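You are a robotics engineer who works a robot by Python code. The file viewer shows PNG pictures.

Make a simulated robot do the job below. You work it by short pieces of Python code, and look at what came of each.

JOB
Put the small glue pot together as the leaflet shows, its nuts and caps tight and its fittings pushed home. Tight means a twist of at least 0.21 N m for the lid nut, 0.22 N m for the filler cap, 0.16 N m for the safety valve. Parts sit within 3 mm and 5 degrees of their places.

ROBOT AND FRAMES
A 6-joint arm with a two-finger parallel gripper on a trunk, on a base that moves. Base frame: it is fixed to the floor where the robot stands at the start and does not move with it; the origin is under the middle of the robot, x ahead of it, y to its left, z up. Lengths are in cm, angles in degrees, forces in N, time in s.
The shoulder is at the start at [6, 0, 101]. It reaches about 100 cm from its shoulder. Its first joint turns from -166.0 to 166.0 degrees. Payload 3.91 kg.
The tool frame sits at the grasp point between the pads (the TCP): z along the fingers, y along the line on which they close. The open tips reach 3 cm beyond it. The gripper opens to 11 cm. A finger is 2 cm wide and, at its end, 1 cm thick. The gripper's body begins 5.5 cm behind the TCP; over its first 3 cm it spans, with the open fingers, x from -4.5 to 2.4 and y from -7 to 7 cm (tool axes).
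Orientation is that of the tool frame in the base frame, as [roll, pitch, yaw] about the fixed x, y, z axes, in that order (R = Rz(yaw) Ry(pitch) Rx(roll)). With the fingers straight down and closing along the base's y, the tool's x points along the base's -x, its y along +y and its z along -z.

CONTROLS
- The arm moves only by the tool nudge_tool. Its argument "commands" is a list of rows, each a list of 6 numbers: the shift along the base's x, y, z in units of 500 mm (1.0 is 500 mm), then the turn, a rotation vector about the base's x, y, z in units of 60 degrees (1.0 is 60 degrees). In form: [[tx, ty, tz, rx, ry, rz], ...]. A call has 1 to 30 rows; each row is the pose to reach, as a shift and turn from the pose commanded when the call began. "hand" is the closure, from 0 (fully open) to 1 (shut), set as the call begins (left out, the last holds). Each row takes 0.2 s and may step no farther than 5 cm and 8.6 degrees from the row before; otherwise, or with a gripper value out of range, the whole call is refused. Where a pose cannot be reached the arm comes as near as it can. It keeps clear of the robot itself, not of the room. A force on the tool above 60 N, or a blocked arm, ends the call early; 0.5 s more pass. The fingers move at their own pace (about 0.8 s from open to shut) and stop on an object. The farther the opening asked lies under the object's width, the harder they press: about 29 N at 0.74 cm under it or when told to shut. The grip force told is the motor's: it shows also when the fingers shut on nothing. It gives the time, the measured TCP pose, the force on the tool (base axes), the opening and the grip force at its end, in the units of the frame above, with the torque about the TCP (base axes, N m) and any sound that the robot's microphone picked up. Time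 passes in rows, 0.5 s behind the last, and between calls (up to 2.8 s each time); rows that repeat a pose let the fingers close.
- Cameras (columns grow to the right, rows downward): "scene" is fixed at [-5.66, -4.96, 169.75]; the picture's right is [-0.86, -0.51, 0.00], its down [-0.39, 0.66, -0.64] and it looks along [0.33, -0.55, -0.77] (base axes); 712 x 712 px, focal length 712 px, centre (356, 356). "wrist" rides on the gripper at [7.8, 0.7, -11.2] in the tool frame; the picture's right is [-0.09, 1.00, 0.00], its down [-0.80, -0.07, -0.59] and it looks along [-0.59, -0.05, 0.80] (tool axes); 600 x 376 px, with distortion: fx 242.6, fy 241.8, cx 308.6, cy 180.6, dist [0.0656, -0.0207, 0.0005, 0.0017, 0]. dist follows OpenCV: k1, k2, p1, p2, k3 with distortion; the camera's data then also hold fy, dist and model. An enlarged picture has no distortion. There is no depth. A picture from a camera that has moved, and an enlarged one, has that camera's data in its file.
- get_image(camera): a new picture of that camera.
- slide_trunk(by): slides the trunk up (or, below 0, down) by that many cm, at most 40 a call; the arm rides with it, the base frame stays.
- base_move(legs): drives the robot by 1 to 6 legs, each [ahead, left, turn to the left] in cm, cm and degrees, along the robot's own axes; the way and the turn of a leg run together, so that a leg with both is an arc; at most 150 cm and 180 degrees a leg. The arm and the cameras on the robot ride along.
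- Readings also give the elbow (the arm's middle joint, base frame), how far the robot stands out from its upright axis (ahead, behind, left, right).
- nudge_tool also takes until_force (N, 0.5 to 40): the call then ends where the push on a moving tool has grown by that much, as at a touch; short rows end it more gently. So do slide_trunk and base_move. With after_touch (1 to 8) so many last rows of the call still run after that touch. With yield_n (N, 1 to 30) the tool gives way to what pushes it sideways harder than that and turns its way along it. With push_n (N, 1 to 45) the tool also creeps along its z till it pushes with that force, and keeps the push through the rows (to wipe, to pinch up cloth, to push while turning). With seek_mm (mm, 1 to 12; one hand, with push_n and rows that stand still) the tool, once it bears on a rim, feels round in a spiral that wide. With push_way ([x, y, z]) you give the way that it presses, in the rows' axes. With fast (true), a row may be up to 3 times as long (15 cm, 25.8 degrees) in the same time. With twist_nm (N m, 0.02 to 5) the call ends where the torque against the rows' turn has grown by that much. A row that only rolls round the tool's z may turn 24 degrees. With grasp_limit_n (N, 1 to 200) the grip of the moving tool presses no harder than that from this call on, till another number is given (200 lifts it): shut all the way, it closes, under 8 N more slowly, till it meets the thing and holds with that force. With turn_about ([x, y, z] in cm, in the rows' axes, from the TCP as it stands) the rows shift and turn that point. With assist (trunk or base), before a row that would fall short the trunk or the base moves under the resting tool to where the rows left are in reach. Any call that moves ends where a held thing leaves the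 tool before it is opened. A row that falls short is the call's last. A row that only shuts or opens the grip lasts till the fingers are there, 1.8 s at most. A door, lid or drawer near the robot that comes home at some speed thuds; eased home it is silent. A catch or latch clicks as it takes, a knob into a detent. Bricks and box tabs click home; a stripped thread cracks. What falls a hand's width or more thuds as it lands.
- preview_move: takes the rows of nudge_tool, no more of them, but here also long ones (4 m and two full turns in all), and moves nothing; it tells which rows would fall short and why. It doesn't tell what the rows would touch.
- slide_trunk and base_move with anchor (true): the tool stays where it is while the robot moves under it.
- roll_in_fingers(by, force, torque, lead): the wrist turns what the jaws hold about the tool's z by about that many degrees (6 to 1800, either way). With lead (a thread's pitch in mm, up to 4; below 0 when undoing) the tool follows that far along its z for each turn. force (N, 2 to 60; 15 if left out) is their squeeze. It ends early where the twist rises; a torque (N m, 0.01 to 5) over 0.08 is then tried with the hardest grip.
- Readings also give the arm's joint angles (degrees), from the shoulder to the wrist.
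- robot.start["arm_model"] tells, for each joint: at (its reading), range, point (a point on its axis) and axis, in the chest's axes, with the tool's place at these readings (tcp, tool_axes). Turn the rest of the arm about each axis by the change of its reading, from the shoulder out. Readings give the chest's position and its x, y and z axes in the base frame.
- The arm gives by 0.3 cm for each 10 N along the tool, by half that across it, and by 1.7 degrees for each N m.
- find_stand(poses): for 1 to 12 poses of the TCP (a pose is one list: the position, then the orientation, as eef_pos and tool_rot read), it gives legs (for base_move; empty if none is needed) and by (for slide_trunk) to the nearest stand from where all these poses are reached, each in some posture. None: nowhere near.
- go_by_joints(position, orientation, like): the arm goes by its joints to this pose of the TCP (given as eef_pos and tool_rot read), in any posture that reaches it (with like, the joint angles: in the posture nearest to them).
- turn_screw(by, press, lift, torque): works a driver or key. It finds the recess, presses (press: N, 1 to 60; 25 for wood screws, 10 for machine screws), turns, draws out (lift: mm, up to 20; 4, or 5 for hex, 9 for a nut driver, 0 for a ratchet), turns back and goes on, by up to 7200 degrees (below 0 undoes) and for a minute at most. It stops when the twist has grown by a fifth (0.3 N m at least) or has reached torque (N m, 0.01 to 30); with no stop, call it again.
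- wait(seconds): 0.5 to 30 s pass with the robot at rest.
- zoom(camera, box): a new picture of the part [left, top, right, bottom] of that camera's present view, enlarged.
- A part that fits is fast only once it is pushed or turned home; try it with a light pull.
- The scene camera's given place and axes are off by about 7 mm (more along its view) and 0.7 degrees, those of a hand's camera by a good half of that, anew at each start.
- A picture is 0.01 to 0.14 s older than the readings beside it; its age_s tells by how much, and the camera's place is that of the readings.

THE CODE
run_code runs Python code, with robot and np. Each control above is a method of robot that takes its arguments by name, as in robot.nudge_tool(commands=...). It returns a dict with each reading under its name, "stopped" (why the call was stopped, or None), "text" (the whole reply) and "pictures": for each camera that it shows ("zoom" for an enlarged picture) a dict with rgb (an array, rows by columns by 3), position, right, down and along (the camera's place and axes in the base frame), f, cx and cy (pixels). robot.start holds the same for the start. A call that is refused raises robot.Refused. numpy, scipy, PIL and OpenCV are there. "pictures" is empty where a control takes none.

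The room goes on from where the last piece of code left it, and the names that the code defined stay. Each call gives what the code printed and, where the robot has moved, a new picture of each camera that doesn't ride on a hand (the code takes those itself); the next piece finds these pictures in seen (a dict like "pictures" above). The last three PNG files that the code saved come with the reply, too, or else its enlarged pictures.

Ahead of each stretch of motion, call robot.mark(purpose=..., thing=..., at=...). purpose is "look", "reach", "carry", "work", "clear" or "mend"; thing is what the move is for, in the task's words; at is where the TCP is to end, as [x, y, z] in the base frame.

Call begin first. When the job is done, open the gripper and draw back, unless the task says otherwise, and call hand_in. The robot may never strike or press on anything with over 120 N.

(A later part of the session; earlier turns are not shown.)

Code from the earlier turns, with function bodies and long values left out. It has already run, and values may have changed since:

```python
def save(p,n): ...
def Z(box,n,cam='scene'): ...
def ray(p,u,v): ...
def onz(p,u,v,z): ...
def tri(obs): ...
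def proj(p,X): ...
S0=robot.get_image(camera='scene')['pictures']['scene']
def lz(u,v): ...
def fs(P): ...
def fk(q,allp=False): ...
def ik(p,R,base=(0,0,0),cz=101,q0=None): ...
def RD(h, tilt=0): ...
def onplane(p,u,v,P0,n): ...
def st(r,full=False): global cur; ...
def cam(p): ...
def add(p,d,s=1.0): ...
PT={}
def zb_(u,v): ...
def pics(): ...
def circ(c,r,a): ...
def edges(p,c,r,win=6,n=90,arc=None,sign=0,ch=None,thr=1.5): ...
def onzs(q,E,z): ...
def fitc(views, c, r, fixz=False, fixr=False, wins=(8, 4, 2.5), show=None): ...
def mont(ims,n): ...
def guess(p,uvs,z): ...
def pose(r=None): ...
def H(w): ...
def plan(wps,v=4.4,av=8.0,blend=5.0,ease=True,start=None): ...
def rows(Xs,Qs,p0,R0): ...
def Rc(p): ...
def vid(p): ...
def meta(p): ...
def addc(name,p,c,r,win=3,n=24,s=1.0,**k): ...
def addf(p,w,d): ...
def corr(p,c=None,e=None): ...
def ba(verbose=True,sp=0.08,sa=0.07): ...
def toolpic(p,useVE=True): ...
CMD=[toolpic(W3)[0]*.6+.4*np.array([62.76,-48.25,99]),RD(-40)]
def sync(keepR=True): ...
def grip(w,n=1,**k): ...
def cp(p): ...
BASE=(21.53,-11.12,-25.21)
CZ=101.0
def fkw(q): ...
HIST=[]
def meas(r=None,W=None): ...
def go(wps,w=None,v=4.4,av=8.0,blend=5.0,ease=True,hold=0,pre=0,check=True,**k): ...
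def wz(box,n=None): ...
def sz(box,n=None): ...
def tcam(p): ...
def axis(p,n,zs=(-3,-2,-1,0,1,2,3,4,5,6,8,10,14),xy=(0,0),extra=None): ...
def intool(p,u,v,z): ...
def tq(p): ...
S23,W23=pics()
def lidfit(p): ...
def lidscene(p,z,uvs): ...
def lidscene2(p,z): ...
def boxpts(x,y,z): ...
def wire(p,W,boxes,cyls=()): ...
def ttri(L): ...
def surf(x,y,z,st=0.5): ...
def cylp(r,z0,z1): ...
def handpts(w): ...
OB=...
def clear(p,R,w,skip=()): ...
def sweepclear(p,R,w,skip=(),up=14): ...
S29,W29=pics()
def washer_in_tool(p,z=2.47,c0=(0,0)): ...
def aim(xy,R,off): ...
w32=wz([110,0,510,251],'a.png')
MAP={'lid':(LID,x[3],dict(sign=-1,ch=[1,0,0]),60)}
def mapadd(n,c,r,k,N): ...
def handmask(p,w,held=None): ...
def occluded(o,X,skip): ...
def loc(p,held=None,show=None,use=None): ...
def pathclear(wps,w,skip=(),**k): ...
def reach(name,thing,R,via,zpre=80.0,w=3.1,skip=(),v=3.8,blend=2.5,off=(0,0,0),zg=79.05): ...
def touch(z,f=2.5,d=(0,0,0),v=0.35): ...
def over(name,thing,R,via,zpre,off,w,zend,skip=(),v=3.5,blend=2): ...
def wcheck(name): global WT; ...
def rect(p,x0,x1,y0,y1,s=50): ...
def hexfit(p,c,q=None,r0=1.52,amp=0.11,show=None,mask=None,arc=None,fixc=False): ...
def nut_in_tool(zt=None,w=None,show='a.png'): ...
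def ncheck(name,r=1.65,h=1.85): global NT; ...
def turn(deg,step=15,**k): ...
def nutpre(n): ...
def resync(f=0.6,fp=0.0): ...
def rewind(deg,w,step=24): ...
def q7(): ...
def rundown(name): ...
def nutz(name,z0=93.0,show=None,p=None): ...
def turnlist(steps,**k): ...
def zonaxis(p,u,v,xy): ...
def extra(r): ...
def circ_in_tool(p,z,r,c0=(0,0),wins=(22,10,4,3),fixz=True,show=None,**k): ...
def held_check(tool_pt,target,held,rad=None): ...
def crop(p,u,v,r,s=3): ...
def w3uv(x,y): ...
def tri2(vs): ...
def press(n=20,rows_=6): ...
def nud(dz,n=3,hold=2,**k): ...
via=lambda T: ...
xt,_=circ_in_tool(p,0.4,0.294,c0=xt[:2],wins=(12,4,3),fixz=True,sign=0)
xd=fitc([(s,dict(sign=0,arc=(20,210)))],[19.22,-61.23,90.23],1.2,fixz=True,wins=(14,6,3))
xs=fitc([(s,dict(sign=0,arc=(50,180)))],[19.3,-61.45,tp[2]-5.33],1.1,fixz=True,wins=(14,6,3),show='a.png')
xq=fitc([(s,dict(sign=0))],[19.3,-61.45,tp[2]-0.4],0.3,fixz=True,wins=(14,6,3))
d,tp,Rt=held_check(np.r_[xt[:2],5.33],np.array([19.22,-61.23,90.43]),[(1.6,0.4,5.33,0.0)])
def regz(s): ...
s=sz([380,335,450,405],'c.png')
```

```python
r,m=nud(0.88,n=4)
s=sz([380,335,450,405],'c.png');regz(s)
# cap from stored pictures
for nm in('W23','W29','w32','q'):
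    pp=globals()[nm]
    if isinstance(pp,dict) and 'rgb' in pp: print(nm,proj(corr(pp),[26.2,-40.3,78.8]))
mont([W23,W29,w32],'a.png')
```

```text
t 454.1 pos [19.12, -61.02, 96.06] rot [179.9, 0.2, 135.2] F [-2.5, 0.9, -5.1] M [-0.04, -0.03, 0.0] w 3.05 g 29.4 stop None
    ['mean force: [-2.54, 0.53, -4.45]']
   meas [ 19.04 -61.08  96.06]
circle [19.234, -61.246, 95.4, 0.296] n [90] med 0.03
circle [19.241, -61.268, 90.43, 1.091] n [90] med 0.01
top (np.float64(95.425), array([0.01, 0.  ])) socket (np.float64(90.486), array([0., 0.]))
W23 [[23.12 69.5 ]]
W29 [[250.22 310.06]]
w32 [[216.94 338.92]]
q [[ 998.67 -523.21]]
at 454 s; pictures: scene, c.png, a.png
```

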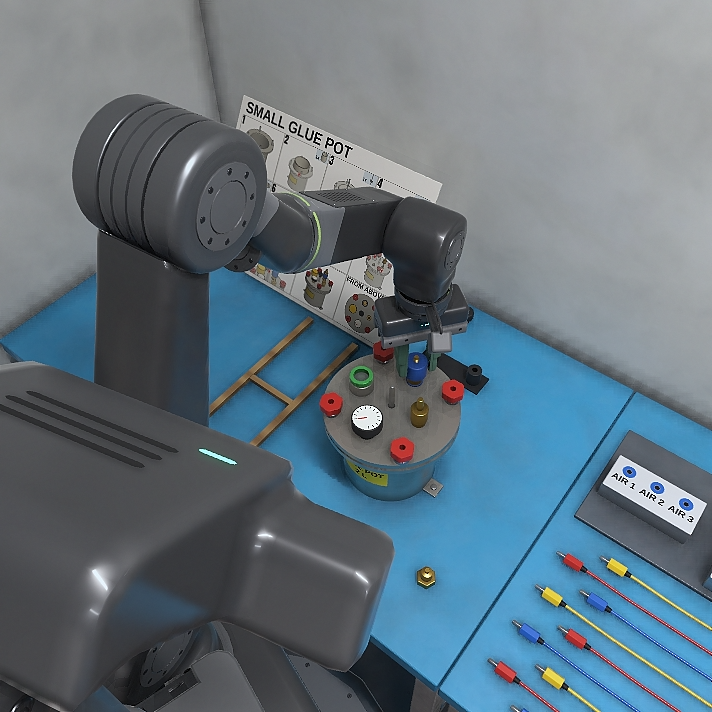

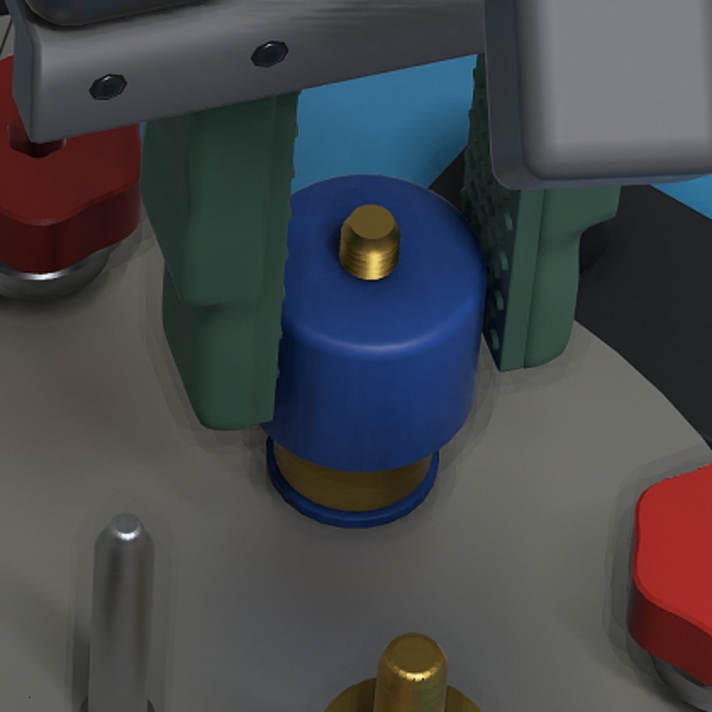

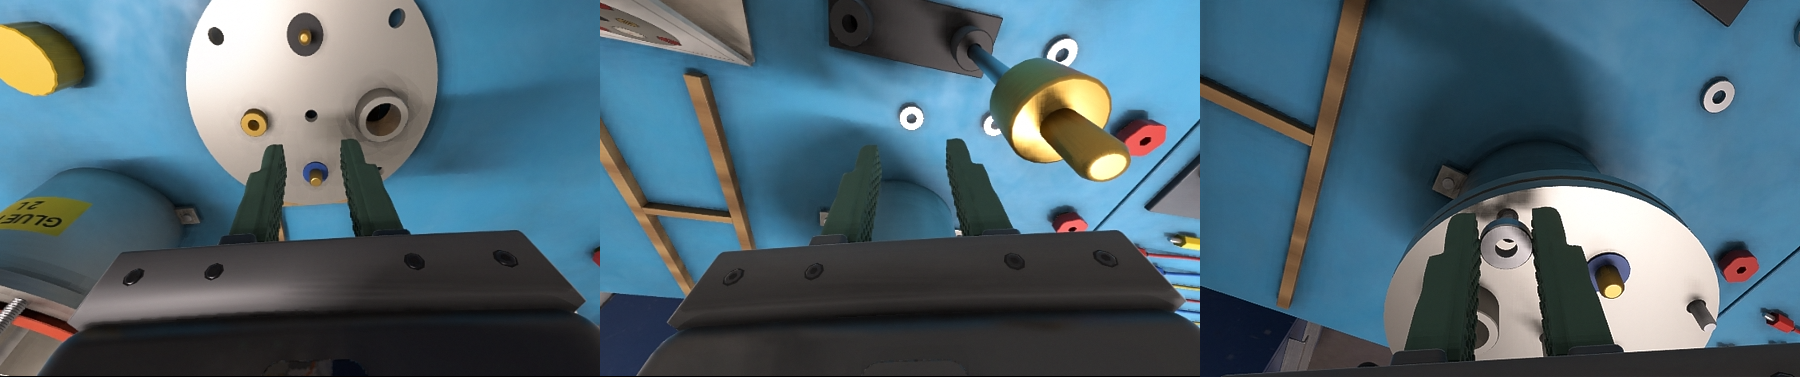

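```python
CMD[0][2]=96.15
PT['regon']=np.array([19.23,-61.23,95.42]);OB['regon']=(PT['regon'][:2].copy(),1.57,90,94.75);OB['regstub']=(PT['regon'][:2].copy(),0.42,94,95.42);OB.pop('blue',None);MAP.pop('blue',None)
mont([crop(S0,297,514,30,8),crop(W23,50,60,60,4)],'a.png')
xc=fitc([(W23,dict(sign=0)),(S0,dict(sign=0))],[26.2,-40.3,78.8],2.2,wins=(6,3,2),show='b.png')
```

```text
circle [25.763, -39.617, 78.987, 2.138] n [29, 90] med 0.18
at 454 s; pictures: a.png, b.png
```

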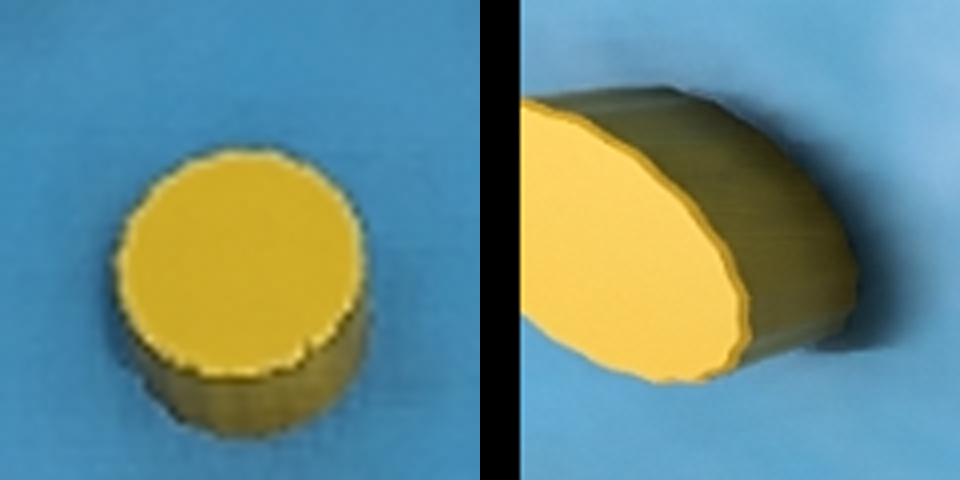

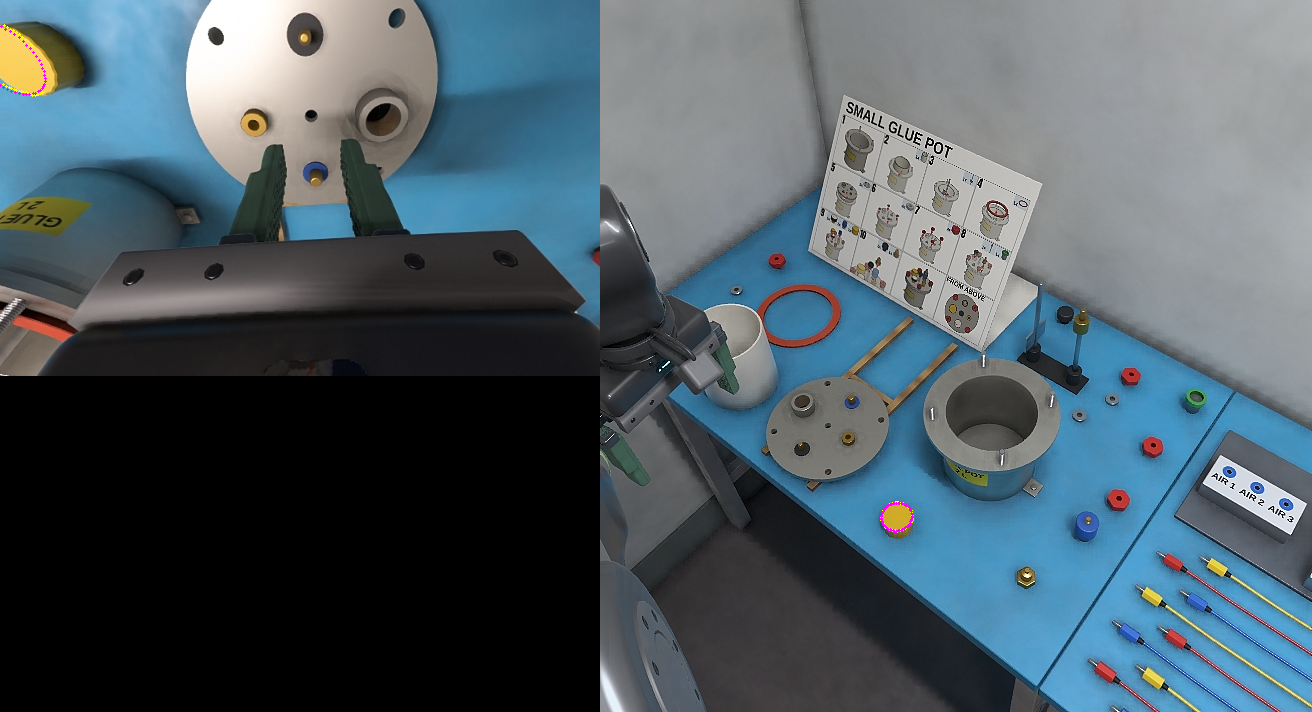

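```python
top=[(15,29.3),(35,46),(54.5,70),(56.3,84),(45,95),(20,91),(2.5,80.5)];bot=[(40,22),(65,38),(84,69),(81,79)]
print(guess(W23,bot,76.08))
for z in(78.2,78.5,78.8): print(guess(W23,top,z),fitc([(S0,dict(sign=0))],[26,-39.9,z],2.15,fixz=True,wins=(4,2)))
xc=fitc([(W23,dict(sign=0)),(S0,dict(sign=0))],guess(W23,top,78.5)[0],2.15,wins=(3,2))
PT['cap']=xc[:3].copy();OB['cap']=(xc[:2].copy(),2.2,76,xc[2])
for h in(-160,-135,-112,-90,-70,-45,-20,0,20):
    o=ik(np.r_[xc[:2],79.9],RD(h),BASE,CZ)
    print(h,clear(np.r_[xc[:2],79.9],RD(h),5.4,('cap',))[:2],o)
```

```text
(array([ 25.95, -39.86,  76.08]), np.float64(2.177947995004505))
circle [26.03, -39.934, 78.2, 2.162] n [90] med 0.02
(array([ 25.57, -39.87,  78.2 ]), np.float64(2.1758140879572134)) [ 26.03 -39.93  78.2    2.16]
circle [25.927, -39.82, 78.5, 2.153] n [90] med 0.03
(array([ 25.9 , -39.88,  78.5 ]), np.float64(2.140423318235064)) [ 25.93 -39.82  78.5    2.15]
circle [25.823, -39.706, 78.8, 2.147] n [90] med 0.02
(array([ 26.22, -39.89,  78.8 ]), np.float64(2.10503254851248)) [ 25.82 -39.71  78.8    2.15]
circle [25.774, -39.637, 78.942, 2.137] n [28, 90] med 0.15
-160 [(1.9, 'lid'), (3.38, 'studpp')] (array([ 52.92,  41.06,   0.  , 129.83,   0.06,   9.16,  81.81]), np.float64(2.0467931490155698e-14))
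-135 [(2.9, 'lid'), (3.99, 'studpp')] (array([ 52.92,  41.06,   0.  , 129.83,   0.06,   9.16,  56.81]), np.float64(7.476425639725385e-14))
-112 [(3.14, 'lid'), (4.75, 'studpp')] (array([ 52.91,  41.06,   0.  , 129.83,   0.06,   9.16,  33.82]), np.float64(2.2076226447445626e-14))
-90 [(2.88, 'lid'), (4.97, 'studpp')] (array([ 52.91,  41.06,   0.  , 129.83,   0.06,   9.16,  11.82]), np.float64(9.407598314582803e-11))
-70 [(2.47, 'lid'), (4.47, 'gaugeon')] (array([ 52.91,  41.06,   0.  , 129.83,   0.06,   9.16,  -8.18]), np.float64(2.627813771734266e-14))
-45 [(1.47, 'lid'), (3.65, 'gaugeon')] (array([ 52.91,  41.06,   0.  , 129.83,   0.06,   9.15, -33.18]), np.float64(1.254862615515917e-10))
-20 [(1.95, 'lid'), (3.3, 'studpp')] (array([ 52.91,  41.06,   0.  , 129.83,   0.06,   9.15, -58.18]), np.float64(1.0138761872981206e-10))
0 [(1.48, 'lid'), (3.65, 'gaugeon')] (array([ 52.91,  41.06,   0.  , 129.84,   0.06,   9.15, -78.18]), np.float64(8.917570323092292e-11))
20 [(1.9, 'lid'), (3.38, 'studpp')] (array([ 52.91,  41.06,   0.  , 129.84,   0.06,   9.15, -98.18]), np.float64(1.1973009317998978e-10))
at 454 s; pictures: none, as the robot has not moved
```

```python
PT['cap']=np.array([25.92,-39.85,78.5]);OB['cap']=(PT['cap'][:2].copy(),2.2,76,78.5)
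for y in(-56,-50,-46,-43,-39.85):
    print(y,[ (z,round(ik(np.array([26,y,z]),RD(0),BASE,CZ)[0][5],1)) for z in(80,84,88,92,96,100)])
print(cur['joint angles'],cur['chest position'] if 'chest position' in cur else [k for k in cur.keys()])
```

```text
-56 [(80, np.float64(30.5)), (84, np.float64(36.1)), (88, np.float64(42.0)), (92, np.float64(48.2)), (96, np.float64(54.6)), (100, np.float64(61.0))]
-50 [(80, np.float64(23.4)), (84, np.float64(30.0)), (88, np.float64(36.9)), (92, np.float64(44.1)), (96, np.float64(51.3)), (100, np.float64(58.4))]
-46 [(80, np.float64(18.4)), (84, np.float64(25.8)), (88, np.float64(33.6)), (92, np.float64(41.6)), (96, np.float64(49.6)), (100, np.float64(57.4))]
-43 [(80, np.float64(14.3)), (84, np.float64(22.6)), (88, np.float64(31.2)), (92, np.float64(40.0)), (96, np.float64(48.7)), (100, np.float64(57.0))]
-39.85 [(80, np.float64(9.7)), (84, np.float64(19.0)), (88, np.float64(28.8)), (92, np.float64(38.6)), (96, np.float64(48.1)), (100, np.float64(57.1))]
[66.4, 33.3, 0.0, 88.1, 0.3, 58.5, -46.9] [21.38, -11.18, 101.04]
at 454 s; pictures: none, as the robot has not moved
```

```python
robot.mark(purpose='clear',thing='regulator',at=[19.1,-61.1,99.8])
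print(clear(CMD[0],CMD[1],5.3,('regon','regstub'))[:3])
grip(5.3)
CMD[0][2]=96.1
s=sz([380,335,450,405]);regz(s)
c=CMD[0].copy();Rc=RD(15)
via=lambda T:[([c[0],c[1],99.9],RD(-45)),([T[0],T[1]-4,99.5],RD(5)),([T[0],T[1]+0.3,93],Rc),([T[0],T[1],86],Rc)]
T=aim(PT['cap'],Rc,np.zeros(3))
Xs,Qs,_,_=plan(via(T)+[([T[0],T[1],82.6],Rc)],start=CMD,v=3.0,blend=2.5);cl=[clear(x,q.as_matrix(),5.3,('cap',))[0] for x,q in zip(Xs,Qs)];print(cl)
```

```text
[(1.8, 'studmm'), (1.96, 'shaft'), (2.27, 'neck')]
t 455.9 pos [19.09, -61.02, 96.07] rot [179.9, 0.2, 135.2] F [0.1, -0.5, 0.1] M [-0.02, 0.03, 0.0] w 5.38 g 0.0 stop None
circle [19.231, -61.244, 95.4, 0.296] n [90] med 0.2
circle [19.241, -61.268, 90.43, 1.091] n [90] med 0.02
top (np.float64(95.421), array([0., 0.])) socket (np.float64(90.485), array([0., 0.]))
[(0.84, 'regon'), (1.8, 'regon'), (1.42, 'regstub'), (1.8, 'regstub'), (2.22, 'shaft'), (2.63, 'shaft'), (2.95, 'gaugeon'), (3.24, 'gaugeon'), (3.32, 'studpp'), (3.49, 'lid'), (3.47, 'lid'), (3.27, 'lid'), (3.17, 'lid'), (1.43, 'lid'), (1.33, 'lid'), (1.33, 'lid')]
at 456 s; pictures: scene, 827_zoom.png
```

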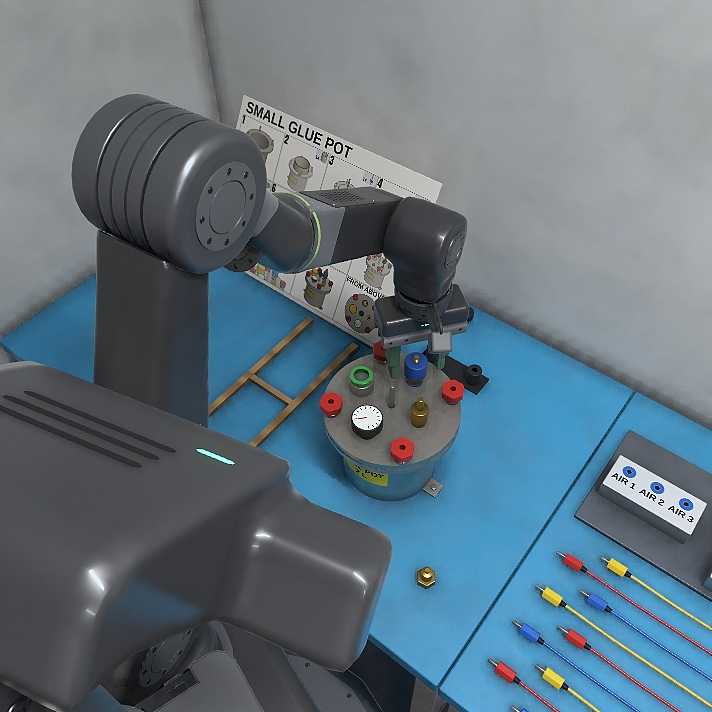

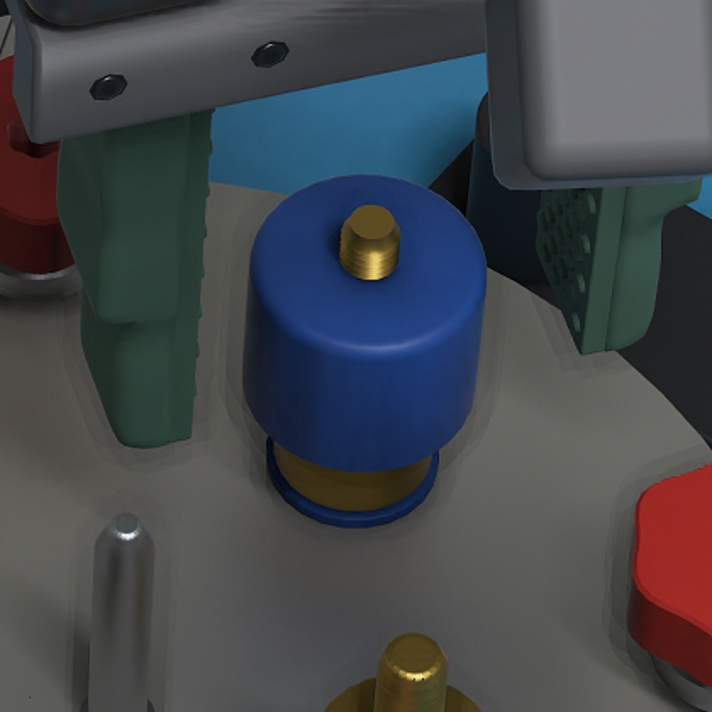

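```python
Rc=RD(-85)
via=lambda T:[([c[0],c[1],100.0],RD(-45)),([T[0],T[1]-4,99.8],RD(-78)),([T[0],T[1]+0.3,93],Rc),([T[0],T[1],86],Rc)]
T=aim(PT['cap'],Rc,np.zeros(3))
Xs,Qs,_,_=plan(via(T)+[([T[0],T[1],82.6],Rc)],start=CMD,v=3.0,blend=2.0);cl=[clear(x,q.as_matrix(),5.3,('cap',))[0] for x,q in zip(Xs,Qs)];print(cl)
assert min(x[0] for x in cl[1:])>1.2
reach('cap','filler cap',Rc,via,zpre=82.6,w=5.3,skip=('regon',),v=3.0,blend=2.0,zg=80.2)
p=wz([200,90,440,240]);axis(p,'a.png');xc=fitc([(p,dict(sign=0))],PT['cap'],2.15,fixz=True,wins=(15,6,3),show='b.png');print(xc[:3]-meas(),cur['joint angles'])
```

```text
[(0.84, 'regon'), (1.91, 'regon'), (1.56, 'regstub'), (2.4, 'regon'), (2.41, 'shaft'), (3.23, 'gaugeon'), (3.2, 'gaugeon'), (3.38, 'gaugeon'), (4.12, 'gaugeon'), (4.29, 'lid'), (4.86, 'lid'), (4.94, 'lid'), (4.47, 'lid'), (2.72, 'lid'), (2.53, 'lid'), (2.53, 'lid')]
clearance ((1.14, 'cap'), 15)
t 459.6 pos [25.95, -39.72, 82.58] rot [179.9, 0.1, 95.2] F [-0.6, 0.7, 0.0] M [-0.01, 0.0, -0.01] w 5.38 g 0.0 stop None
Traceback (most recent call last):
  File "code41", line 14, in go
    r=robot.nudge_tool(commands=rw,**k);st(r);m=meas(r)
                                                ~~~~^^^
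  File "code41", line 6, in meas
    a=toolpic(W)[0];b=np.array(r['eef_pos']);return (a+b)/2
      ~~~~~~~^^^
  File "code29", line 2, in toolpic
    q=corr(p,np.zeros(6),VE.get(vid(p),np.zeros(6)) if useVE else np.zeros(6));R=Rc(q)@Rc(TC).T
  File "code28", line 15, in corr
    R=Rc(p);R2=R@Rot.from_rotvec(np.radians(c[3:]+e[3:])).as_matrix()
TypeError: 'numpy.ndarray' object is not callable
at 460 s; pictures: scene
```

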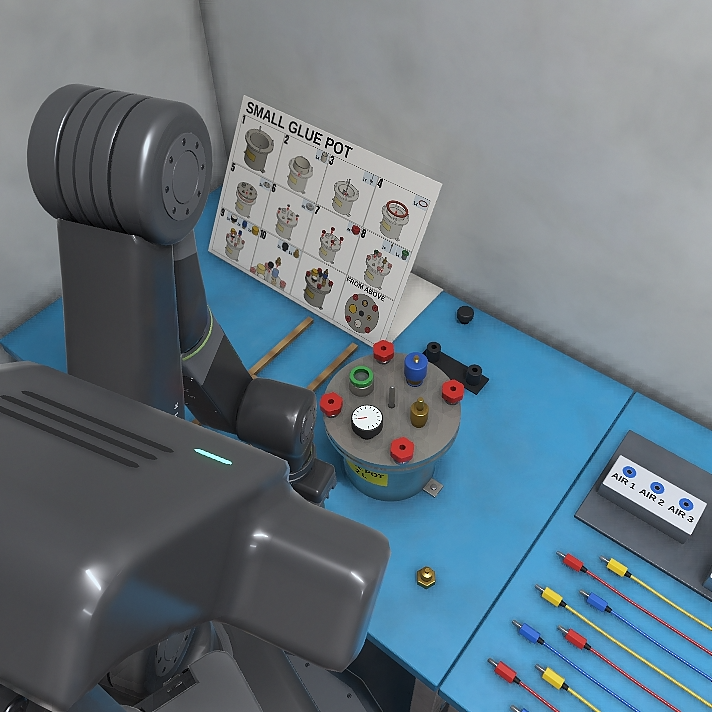

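```python
Rcap=RD(-85)
def Rc(p): return np.stack([np.array(p['right'],float),np.array(p['down'],float),np.array(p['along'],float)],1)
CMD[:]=[np.array([T[0],T[1],82.6]),Rcap]
m=meas();print(m,m-CMD[0],cur['joint angles'])
print(regz(s))
p=wz([200,90,440,240]);axis(p,'a.png');xc=fitc([(p,dict(sign=0))],PT['cap'],2.15,fixz=True,wins=(15,6,3),show='b.png');print(xc[:3]-m)
```

```text
[ 25.97 -39.75  82.52] [ 0.19  0.3  -0.08] [52.4, 34.8, 0.0, 129.8, -0.1, 15.3, 7.3]
circle [19.232, -61.243, 95.4, 0.296] n [90] med 0.17
circle [19.242, -61.266, 90.43, 1.091] n [90] med 0.09
top (np.float64(95.417), array([0.01, 0.  ])) socket (np.float64(90.48), array([0.01, 0.  ]))
None
circle [25.923, -39.632, 78.5, 2.131] n [90] med 0.61
[-0.04  0.12 -4.02]
at 460 s; pictures: a.png, b.png
```

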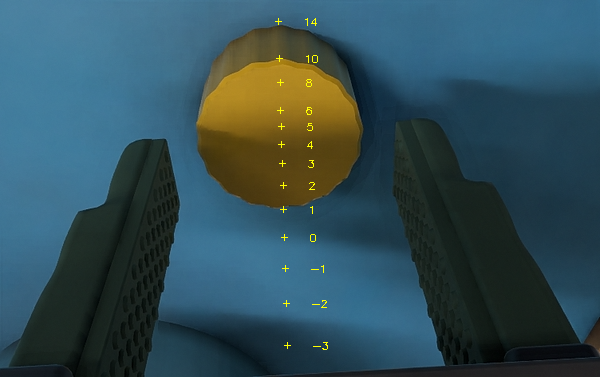

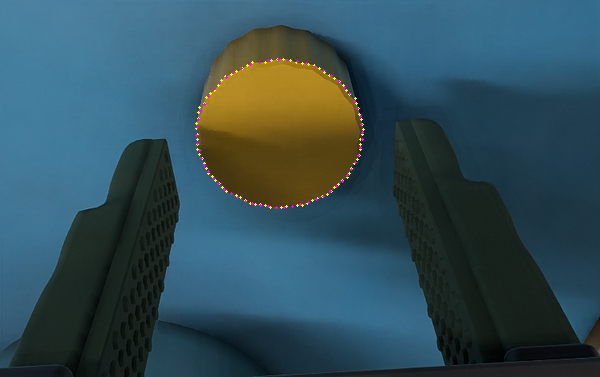

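```python
xb=fitc([(p,dict(sign=-1,ch=[1,0,-1],arc=(35,155)))],np.r_[xc[:2],76.08],2.15,fixz=True,fixr=True,wins=(8,4,3),show='a.png')
xt=fitc([(p,dict(sign=-1,ch=[1,0,-1],arc=(170,375)))],xc[:3],2.15,fixz=True,wins=(6,3))
print(xb[:2]-m[:2],xt[:2]-m[:2])
```

```text
circle [25.926, -39.649, 76.08, 2.15] n [90] med 0.46
circle [25.921, -39.633, 78.5, 2.13] n [90] med 0.58
[-0.04  0.1 ] [-0.04  0.12]
at 460 s; pictures: a.png
```

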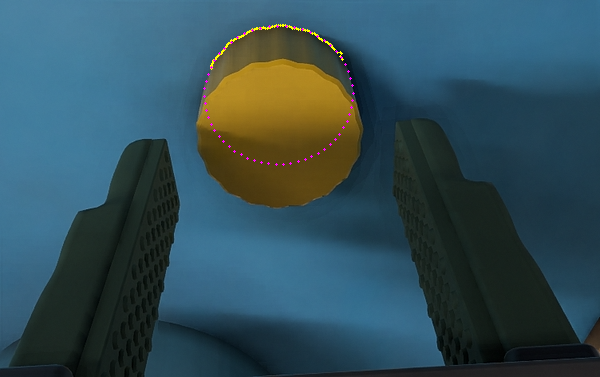

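```python
c=CMD[0]+[-0.01,0.11,0]
go([np.r_[c[:2],81.8],np.r_[c[:2],80.2]],v=0.8,blend=.3)
m=meas();p=wz([200,90,440,240]);axis(p,'a.png');xt,rr=circ_in_tool(p,m[2]-78.5,2.13,wins=(12,6,4),fixz=True,sign=0,show='b.png');print(xt,rr,cur['joint angles'])
```

```text
t 460.8 pos [25.8, -39.67, 80.19] rot [179.9, 0.1, 95.2] F [-0.7, 0.7, 1.6] M [0.05, 0.01, 0.02] w 5.38 g 0.0 stop None
   cmd [ 25.77 -39.94  80.2 ] meas [ 25.8  -39.69  80.23] err [0.03 0.25 0.03] [-0.09 -0.11  0.2 ]
circle [25.792, -39.968, 78.468, 2.139] n [90] med 0.95
[-0.03  0.02  1.73] 2.1394928639458346 [52.6, 40.1, 0.0, 130.0, -0.1, 9.7, 7.1]
at 461 s; pictures: scene, a.png, b.png
```

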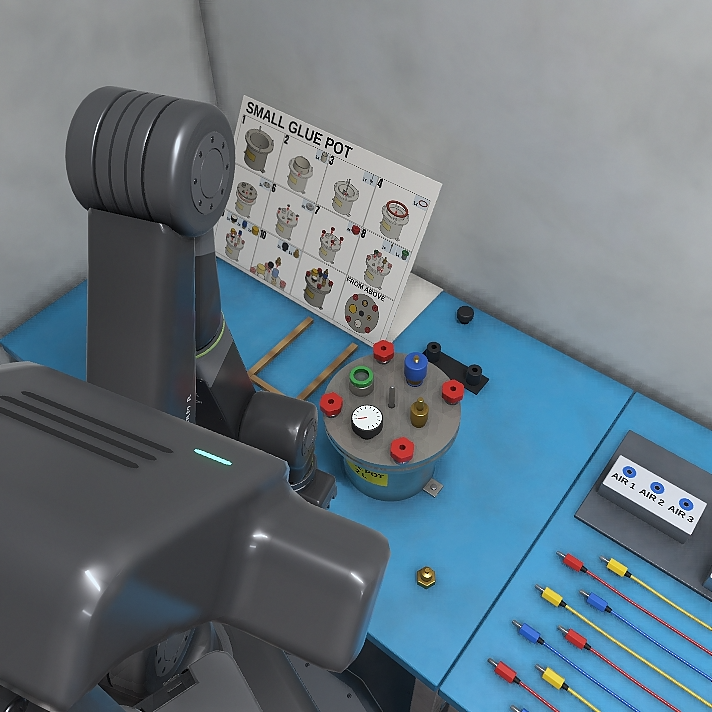

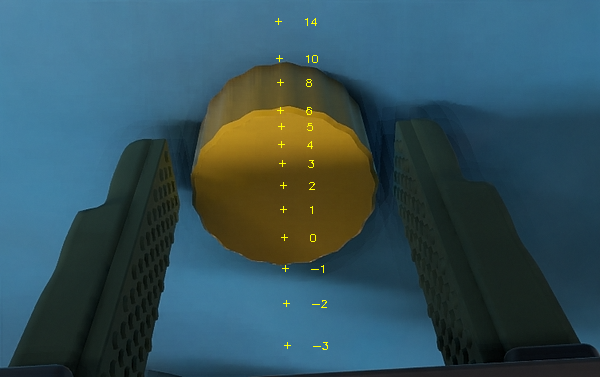

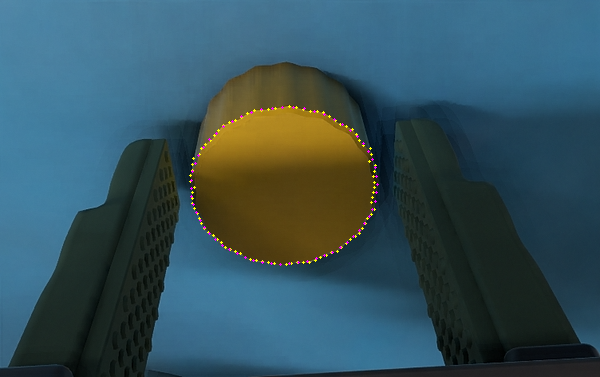

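```python
grip(0)
p=wz([200,90,440,240]);xt,rr=circ_in_tool(p,1.73,2.13,wins=(12,6,4),fixz=True,sign=0);print(xt,rr)
assert np.abs(xt[:2]).max()<0.15 and 4.0<cur['gripper_width']<4.4
del OB['cap']
c=CMD[0].copy();Rcap2=RD(78)
via=lambda T:[([c[0],c[1],88.5],RD(-75)),([c[0],c[1]-1.0,99.0],RD(-5)),([T[0],T[1],99.4],Rcap2)]
ERR=np.array([0.12,0.14,0])
T=aim(PT['neck'],Rcap2,np.r_[xt[:2],0]);wps=via(T)+[([T[0],T[1],97.95],Rcap2)]
Xs,Qs,_,_=plan(wps,start=CMD,v=3.0,av=8.4,blend=2.0);cl=[clear(x,q.as_matrix(),4.3,())[0] for x,q in zip(Xs,Qs)];print(len(cl),cl)
def partclear(Xs,r,zb,zt,skip=()):
    o=[]
    for x in Xs:
        b=[]
        for k,(cc,rr,z0,z1) in OB.items():
            if k in skip: continue
            dr=np.linalg.norm(x[:2]-cc)-rr-r;dz=max(z0-(x[2]-zt),(x[2]-zb)-z1)
            b.append((round(max(dr,dz) if dr<0 and dz<0 else float(np.hypot(max(dr,0),max(dz,0))),2),k))
        o.append(min(b))
    return o
pc=partclear(Xs,2.2,4.15,1.7);print(pc)
assert min(x[0] for x in cl)>1.2 and min(x[0] for x in pc)>0.7
over('neck','filler cap',Rcap2,via,97.95,np.r_[xt[:2],0],4.3,96.0,v=3.0,blend=2.0)
p=wz([200,90,440,240]);axis(p,'a.png');xt,rr=circ_in_tool(p,1.73,2.13,wins=(12,6,4),fixz=True,sign=0);print(xt,rr,cur['joint angles'])
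s=sz([325,335,395,405],'c.png')
d,tp,Rt=held_check(np.r_[xt[:2],4.15],PT['neck'],[(2.2,1.7,4.2,0.0)])
```

```text
t 462.0 pos [25.84, -39.63, 80.22] rot [179.8, 0.0, 95.2] F [-0.1, -0.1, -0.5] M [-0.03, -0.01, 0.01] w 4.3 g 28.8 stop None
circle [25.786, -40.079, 78.47, 2.158] n [90] med 0.96
[-0.14  0.    1.73] 2.157819248177042
24 [(2.65, 'lid'), (2.7, 'lid'), (3.31, 'lid'), (4.15, 'lid'), (3.68, 'lid'), (3.36, 'lid'), (3.57, 'lid'), (3.59, 'lid'), (3.91, 'lid'), (4.62, 'lid'), (5.26, 'studpp'), (5.28, 'studpp'), (4.92, 'gaugeon'), (4.03, 'studpp'), (3.47, 'studpp'), (3.45, 'studpp'), (3.29, 'gaugeon'), (2.66, 'gaugeon'), (2.62, 'gaugeon'), (2.66, 'gaugeon'), (2.63, 'shaft'), (2.22, 'shaft'), (2.02, 'shaft'), (1.56, 'shaft')]
[(7.87, 'potbody'), (7.87, 'potbody'), (6.01, 'lid'), (5.16, 'lid'), (5.02, 'lid'), (4.91, 'lid'), (4.8, 'lid'), (4.69, 'lid'), (4.63, 'lid'), (4.86, 'lid'), (5.32, 'lid'), (5.59, 'lid'), (5.14, 'studpp'), (3.91, 'studpp'), (2.82, 'studpp'), (2.17, 'gaugeon'), (1.63, 'gaugeon'), (1.49, 'gaugeon'), (1.54, 'gaugeon'), (1.81, 'gaugeon'), (2.25, 'neck'), (2.2, 'neck'), (1.76, 'neck'), (0.85, 'neck')]
clearance ((1.56, 'shaft'), 24)
t 467.3 pos [24.97, -56.4, 97.93] rot [179.9, 0.3, -102.0] F [0.4, 0.9, 0.4] M [-0.01, 0.0, -0.03] w 4.3 g 28.8 stop None
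   cmd [ 24.94 -56.73  97.95] meas [ 24.96 -56.49  97.89] err [ 0.02  0.24 -0.06] [0.31 0.04 0.  ]
circle [24.969, -56.504, 96.22, 2.096] n [90] med 0.76
[-0.23  0.02  1.73] 2.0962437331382735 [58.7, 26.1, 0.0, 95.8, 0.1, 58.3, -162.1]
loc [ 25.01 -56.55  97.89] rot [-0. -0.  0.] vs meas [ 0.04 -0.06 -0.  ] {'lid': 26} med 0.01
part-target [-0.04  0.16  1.51]
at 467 s; pictures: scene, a.png, c.png, b.png
```

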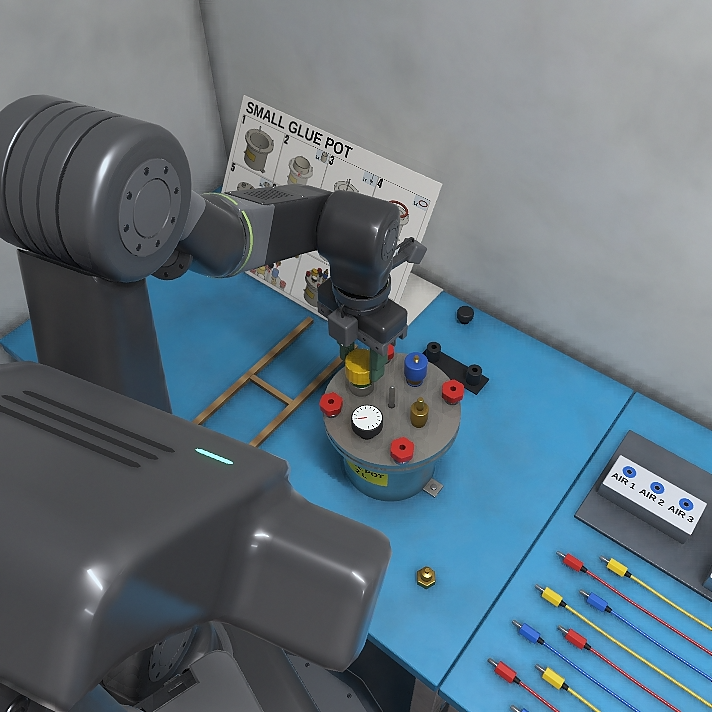

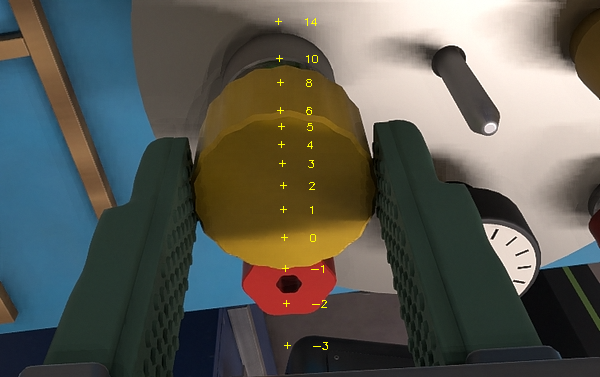

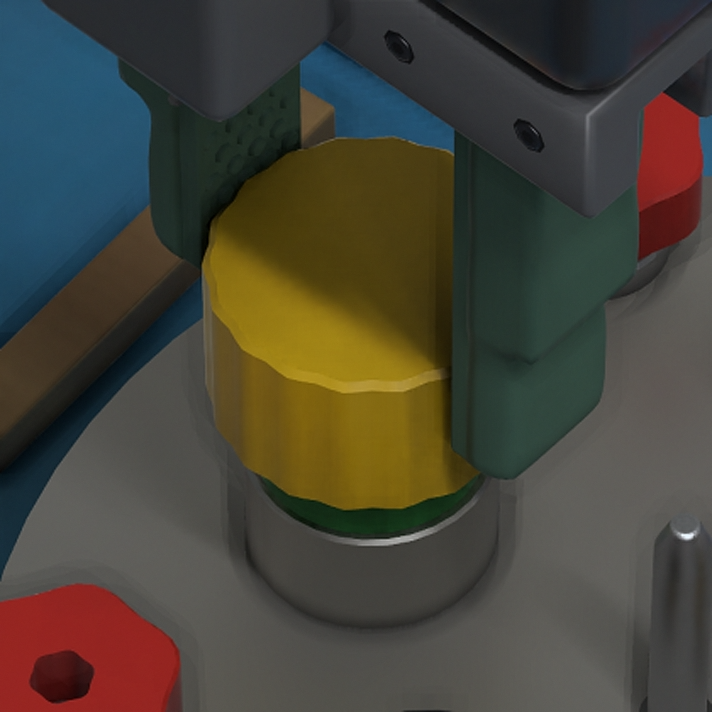

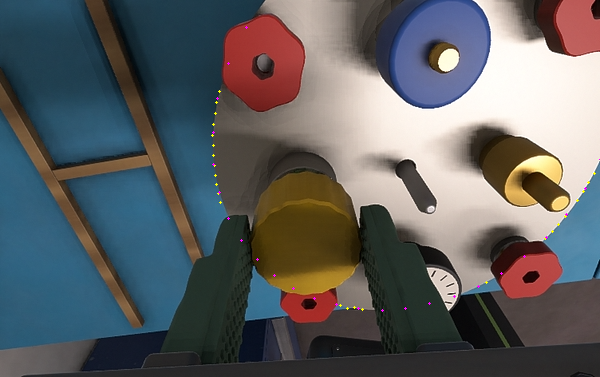

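```python
zt=tp[2]-1.73;zb=tp[2]-4.15
xn=fitc([(s,dict(sign=0,arc=(50,190)))],[25.08,-56.45,90.23],1.8,fixz=True,wins=(14,6,3))
x1=fitc([(s,dict(sign=-1,ch=[1,0,-1],arc=(-70,40)))],[25.05,-56.3,zt],2.15,fixz=True,fixr=True,wins=(14,8,6),show='a.png')
x2=fitc([(s,dict(sign=-1,ch=[1,0,-1],arc=(55,160)))],[25.05,-56.3,zb],2.15,fixz=True,fixr=True,wins=(14,8,6),show='b.png')
print(x1[:2]-xn[:2],x2[:2]-xn[:2])
q=tq(p)
for z,arc in((1.75,(10,150)),(4.15,(205,310))):
    a,_=circ_in_tool(p,z,2.15,c0=(-0.15,0),wins=(10,6,4),fixz=True,sign=-1,ch=[0,1,-1],arc=arc);print(z,a)
    xx=fitc([(q,dict(sign=-1,ch=[0,1,-1],arc=arc))],CMD[0]+CMD[1]@[-0.15,0,z],2.15,fixz=True,fixr=True,wins=(10,6,4));print('  fixed r',CMD[1].T@(xx[:3]-CMD[0]))
```

```text
circle [25.092, -56.464, 90.23, 1.734] n [90] med 0.35
circle [25.032, -56.353, 96.16, 2.15] n [90] med 1.58
circle [24.996, -56.294, 93.74, 2.15] n [90] med 1.11
[-0.06  0.11] [-0.1   0.17]
circle [24.958, -56.549, 96.2, 2.147] n [90] med 0.64
1.75 [-0.18  0.02  1.75]
circle [24.958, -56.554, 96.2, 2.15] n [90] med 0.64
  fixed r [-0.18  0.02  1.75]
circle [24.933, -56.673, 93.8, 2.111] n [90] med 0.48
4.15 [-0.05  0.02  4.15]
circle [24.947, -56.632, 93.8, 2.15] n [90] med 0.48
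  fixed r [-0.1   0.01  4.15]
at 467 s; pictures: a.png, b.png
```

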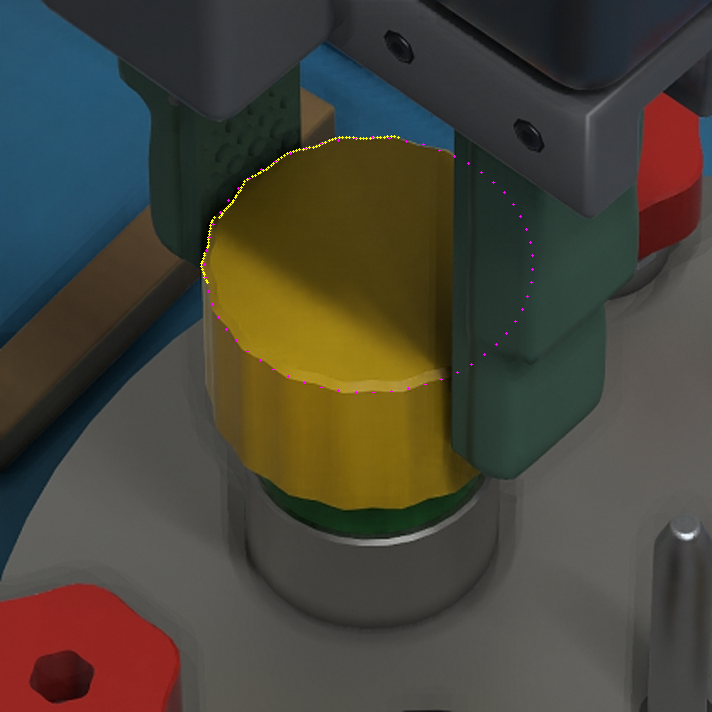

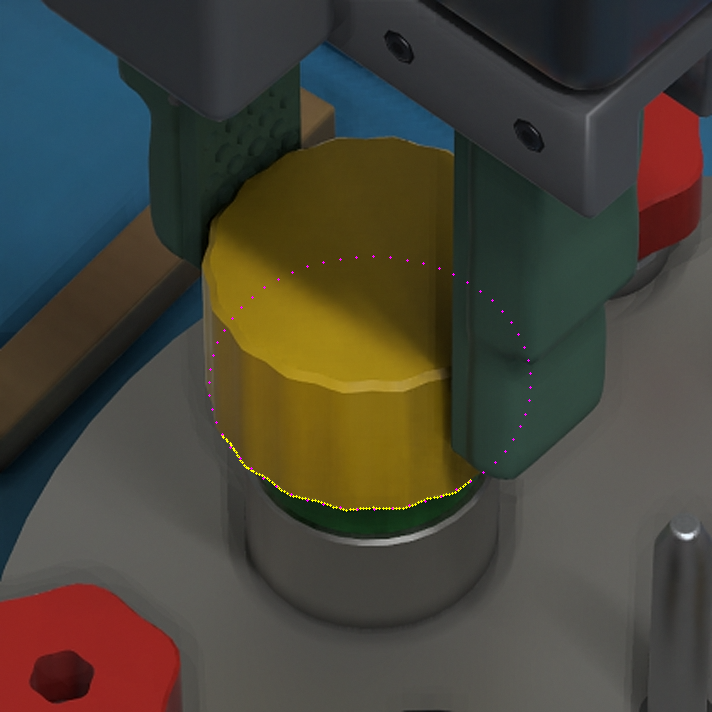

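```python
cap_t=np.array([-0.14,0.02,0])
robot.mark(purpose='carry',thing='filler cap',at=[25.05,-56.6,95.6])
r=touch(94.7,f=3,d=(0.06,-0.05,0),v=0.35)
d,tp,Rt=held_check(np.r_[cap_t[:2],4.15],PT['neck'],[(2.2,1.7,4.2,0.0)])
s=sz([325,335,395,405],'c.png')
p=wz([200,90,440,240]);axis(p,'a.png')
```

```text
t 469.1 pos [25.22, -56.45, 96.47] rot [179.9, 0.4, -101.8] F [0.0, 0.5, -0.4] M [-0.01, 0.0, 0.0] w 4.3 g 28.4 stop stopped in row 7: the force on the tool changed by as much as was asked; the commanded pose now lies on the row's line, as far along as the tool got
   cmd [ 25.   -56.78  96.53] meas [ 25.21 -56.59  96.53] err [0.21 0.19 0.  ] [0.41 0.02 0.2 ]
loc [ 25.26 -56.72  96.46] rot [-0. -0.  0.] vs meas [ 0.05 -0.13 -0.07] {'lid': 18} med 0.013
part-target [ 0.19 -0.1   0.08]
at 469 s; pictures: scene, b.png, c.png, a.png
```

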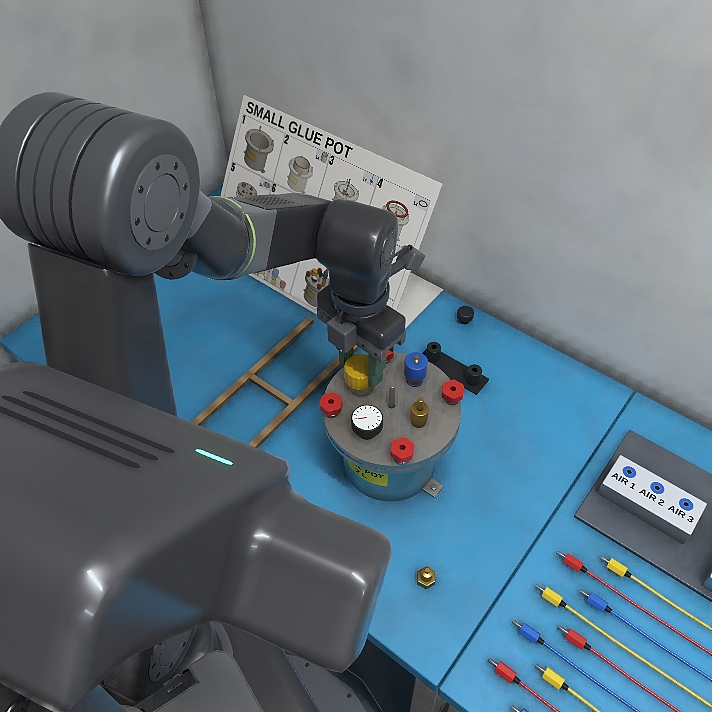

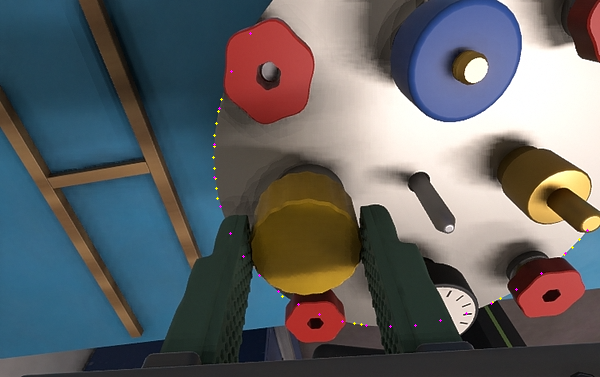

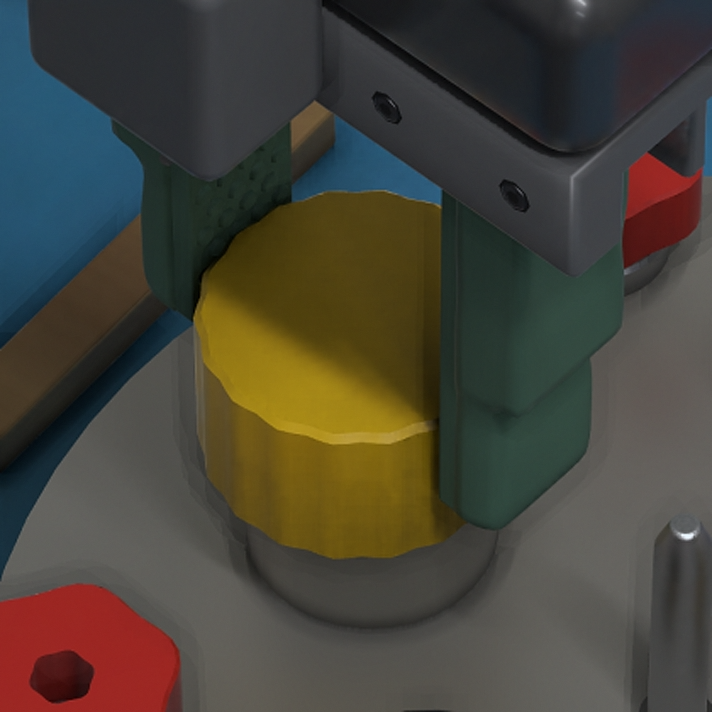

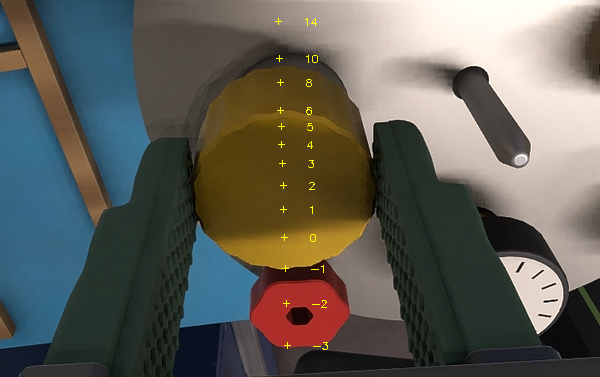

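```python
def capoff(s,tz):
    x1=fitc([(s,dict(sign=-1,ch=[1,0,-1],arc=(-70,40)))],[25.1,-56.45,tz-1.75],2.15,fixz=True,fixr=True,wins=(16,8,6))
    x2=fitc([(s,dict(sign=-1,ch=[1,0,-1],arc=(55,160)))],[25.1,-56.45,tz-4.15],2.15,fixz=True,fixr=True,wins=(16,8,6))
    o=(x1[:2]+x2[:2])/2-xn[:2];print(x1[:2]-xn[:2],x2[:2]-xn[:2],o);return o
o=capoff(s,tp[2])
print([ (np.round(h[4],2),np.round(h[6]-h[4],2)) for h in HIST[-12:]])
```

```text
circle [25.301, -56.519, 94.71, 2.15] n [90] med 1.39
circle [25.258, -56.444, 92.31, 2.15] n [90] med 1.08
[ 0.21 -0.06] [0.17 0.02] [ 0.19 -0.02]
[(array([ 24.93, -56.28,  95.36]), array([ 0.1 ,  0.22, -0.  ])), (array([ 75.66, -52.11,  83.2 ]), array([ 0.28,  0.23, -0.15])), (array([ 75.6 , -52.13,  80.85]), array([0.1 , 0.18, 0.07])), (array([ 20.52, -50.49,  97.45]), array([ 0.17,  0.35, -0.07])), (array([ 20.47, -50.6 ,  95.45]), array([0.09, 0.29, 0.  ])), (array([  2.33, -51.75,  84.3 ]), array([0.41, 0.2 , 0.22])), (array([  2.08, -51.88,  81.3 ]), array([0.25, 0.26, 0.11])), (array([ 19.02, -61.42,  98.  ]), array([ 0.17,  0.  , -0.06])), (array([ 18.95, -61.29,  96.06]), array([0.09, 0.22, 0.  ])), (array([ 25.77, -39.94,  80.2 ]), array([0.03, 0.25, 0.03])), (array([ 24.94, -56.73,  97.95]), array([ 0.02,  0.24, -0.06])), (array([ 25.  , -56.78,  96.53]), array([0.21, 0.19, 0.  ]))]
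at 469 s; pictures: none, as the robot has not moved
```

```python
robot.mark(purpose='mend',thing='filler cap',at=[25.05,-56.6,95.6])
c=CMD[0]+[-0.08,0.02,0]
r=go([c+[0,0,0.04],c+[0,0,-0.1],np.r_[c[:2],94.9]],v=0.25,blend=.03,ease=False,until_force=3)
d,tp,Rt=held_check(np.r_[cap_t[:2],4.15],PT['neck'],[(2.2,1.7,4.2,0.0)])
s=sz([325,335,395,405],'c.png');o=capoff(s,tp[2])
```

```text
t 470.0 pos [25.15, -56.58, 96.59] rot [180.0, 0.2, -102.0] F [0.6, 0.4, 1.2] M [0.02, -0.03, -0.02] w 4.3 g 28.7 stop stopped in row 2: the force on the tool changed by as much as was asked; the commanded pose now lies on the row's line, as far along as the tool got
   cmd [ 25.   -56.78  96.53] meas [ 25.15 -56.66  96.59] err [0.15 0.12 0.05] [ 0.2  -0.04  0.  ]
loc [ 25.2  -56.7   96.47] rot [-0. -0.  0.] vs meas [ 0.05 -0.04 -0.12] {'lid': 17} med 0.01
part-target [ 0.13 -0.08  0.09]
circle [25.237, -56.499, 94.716, 2.15] n [90] med 1.53
circle [25.195, -56.43, 92.316, 2.15] n [90] med 1.13
[ 0.14 -0.04] [0.1  0.03] [ 0.12 -0.  ]
at 470 s; pictures: scene, b.png, c.png
```

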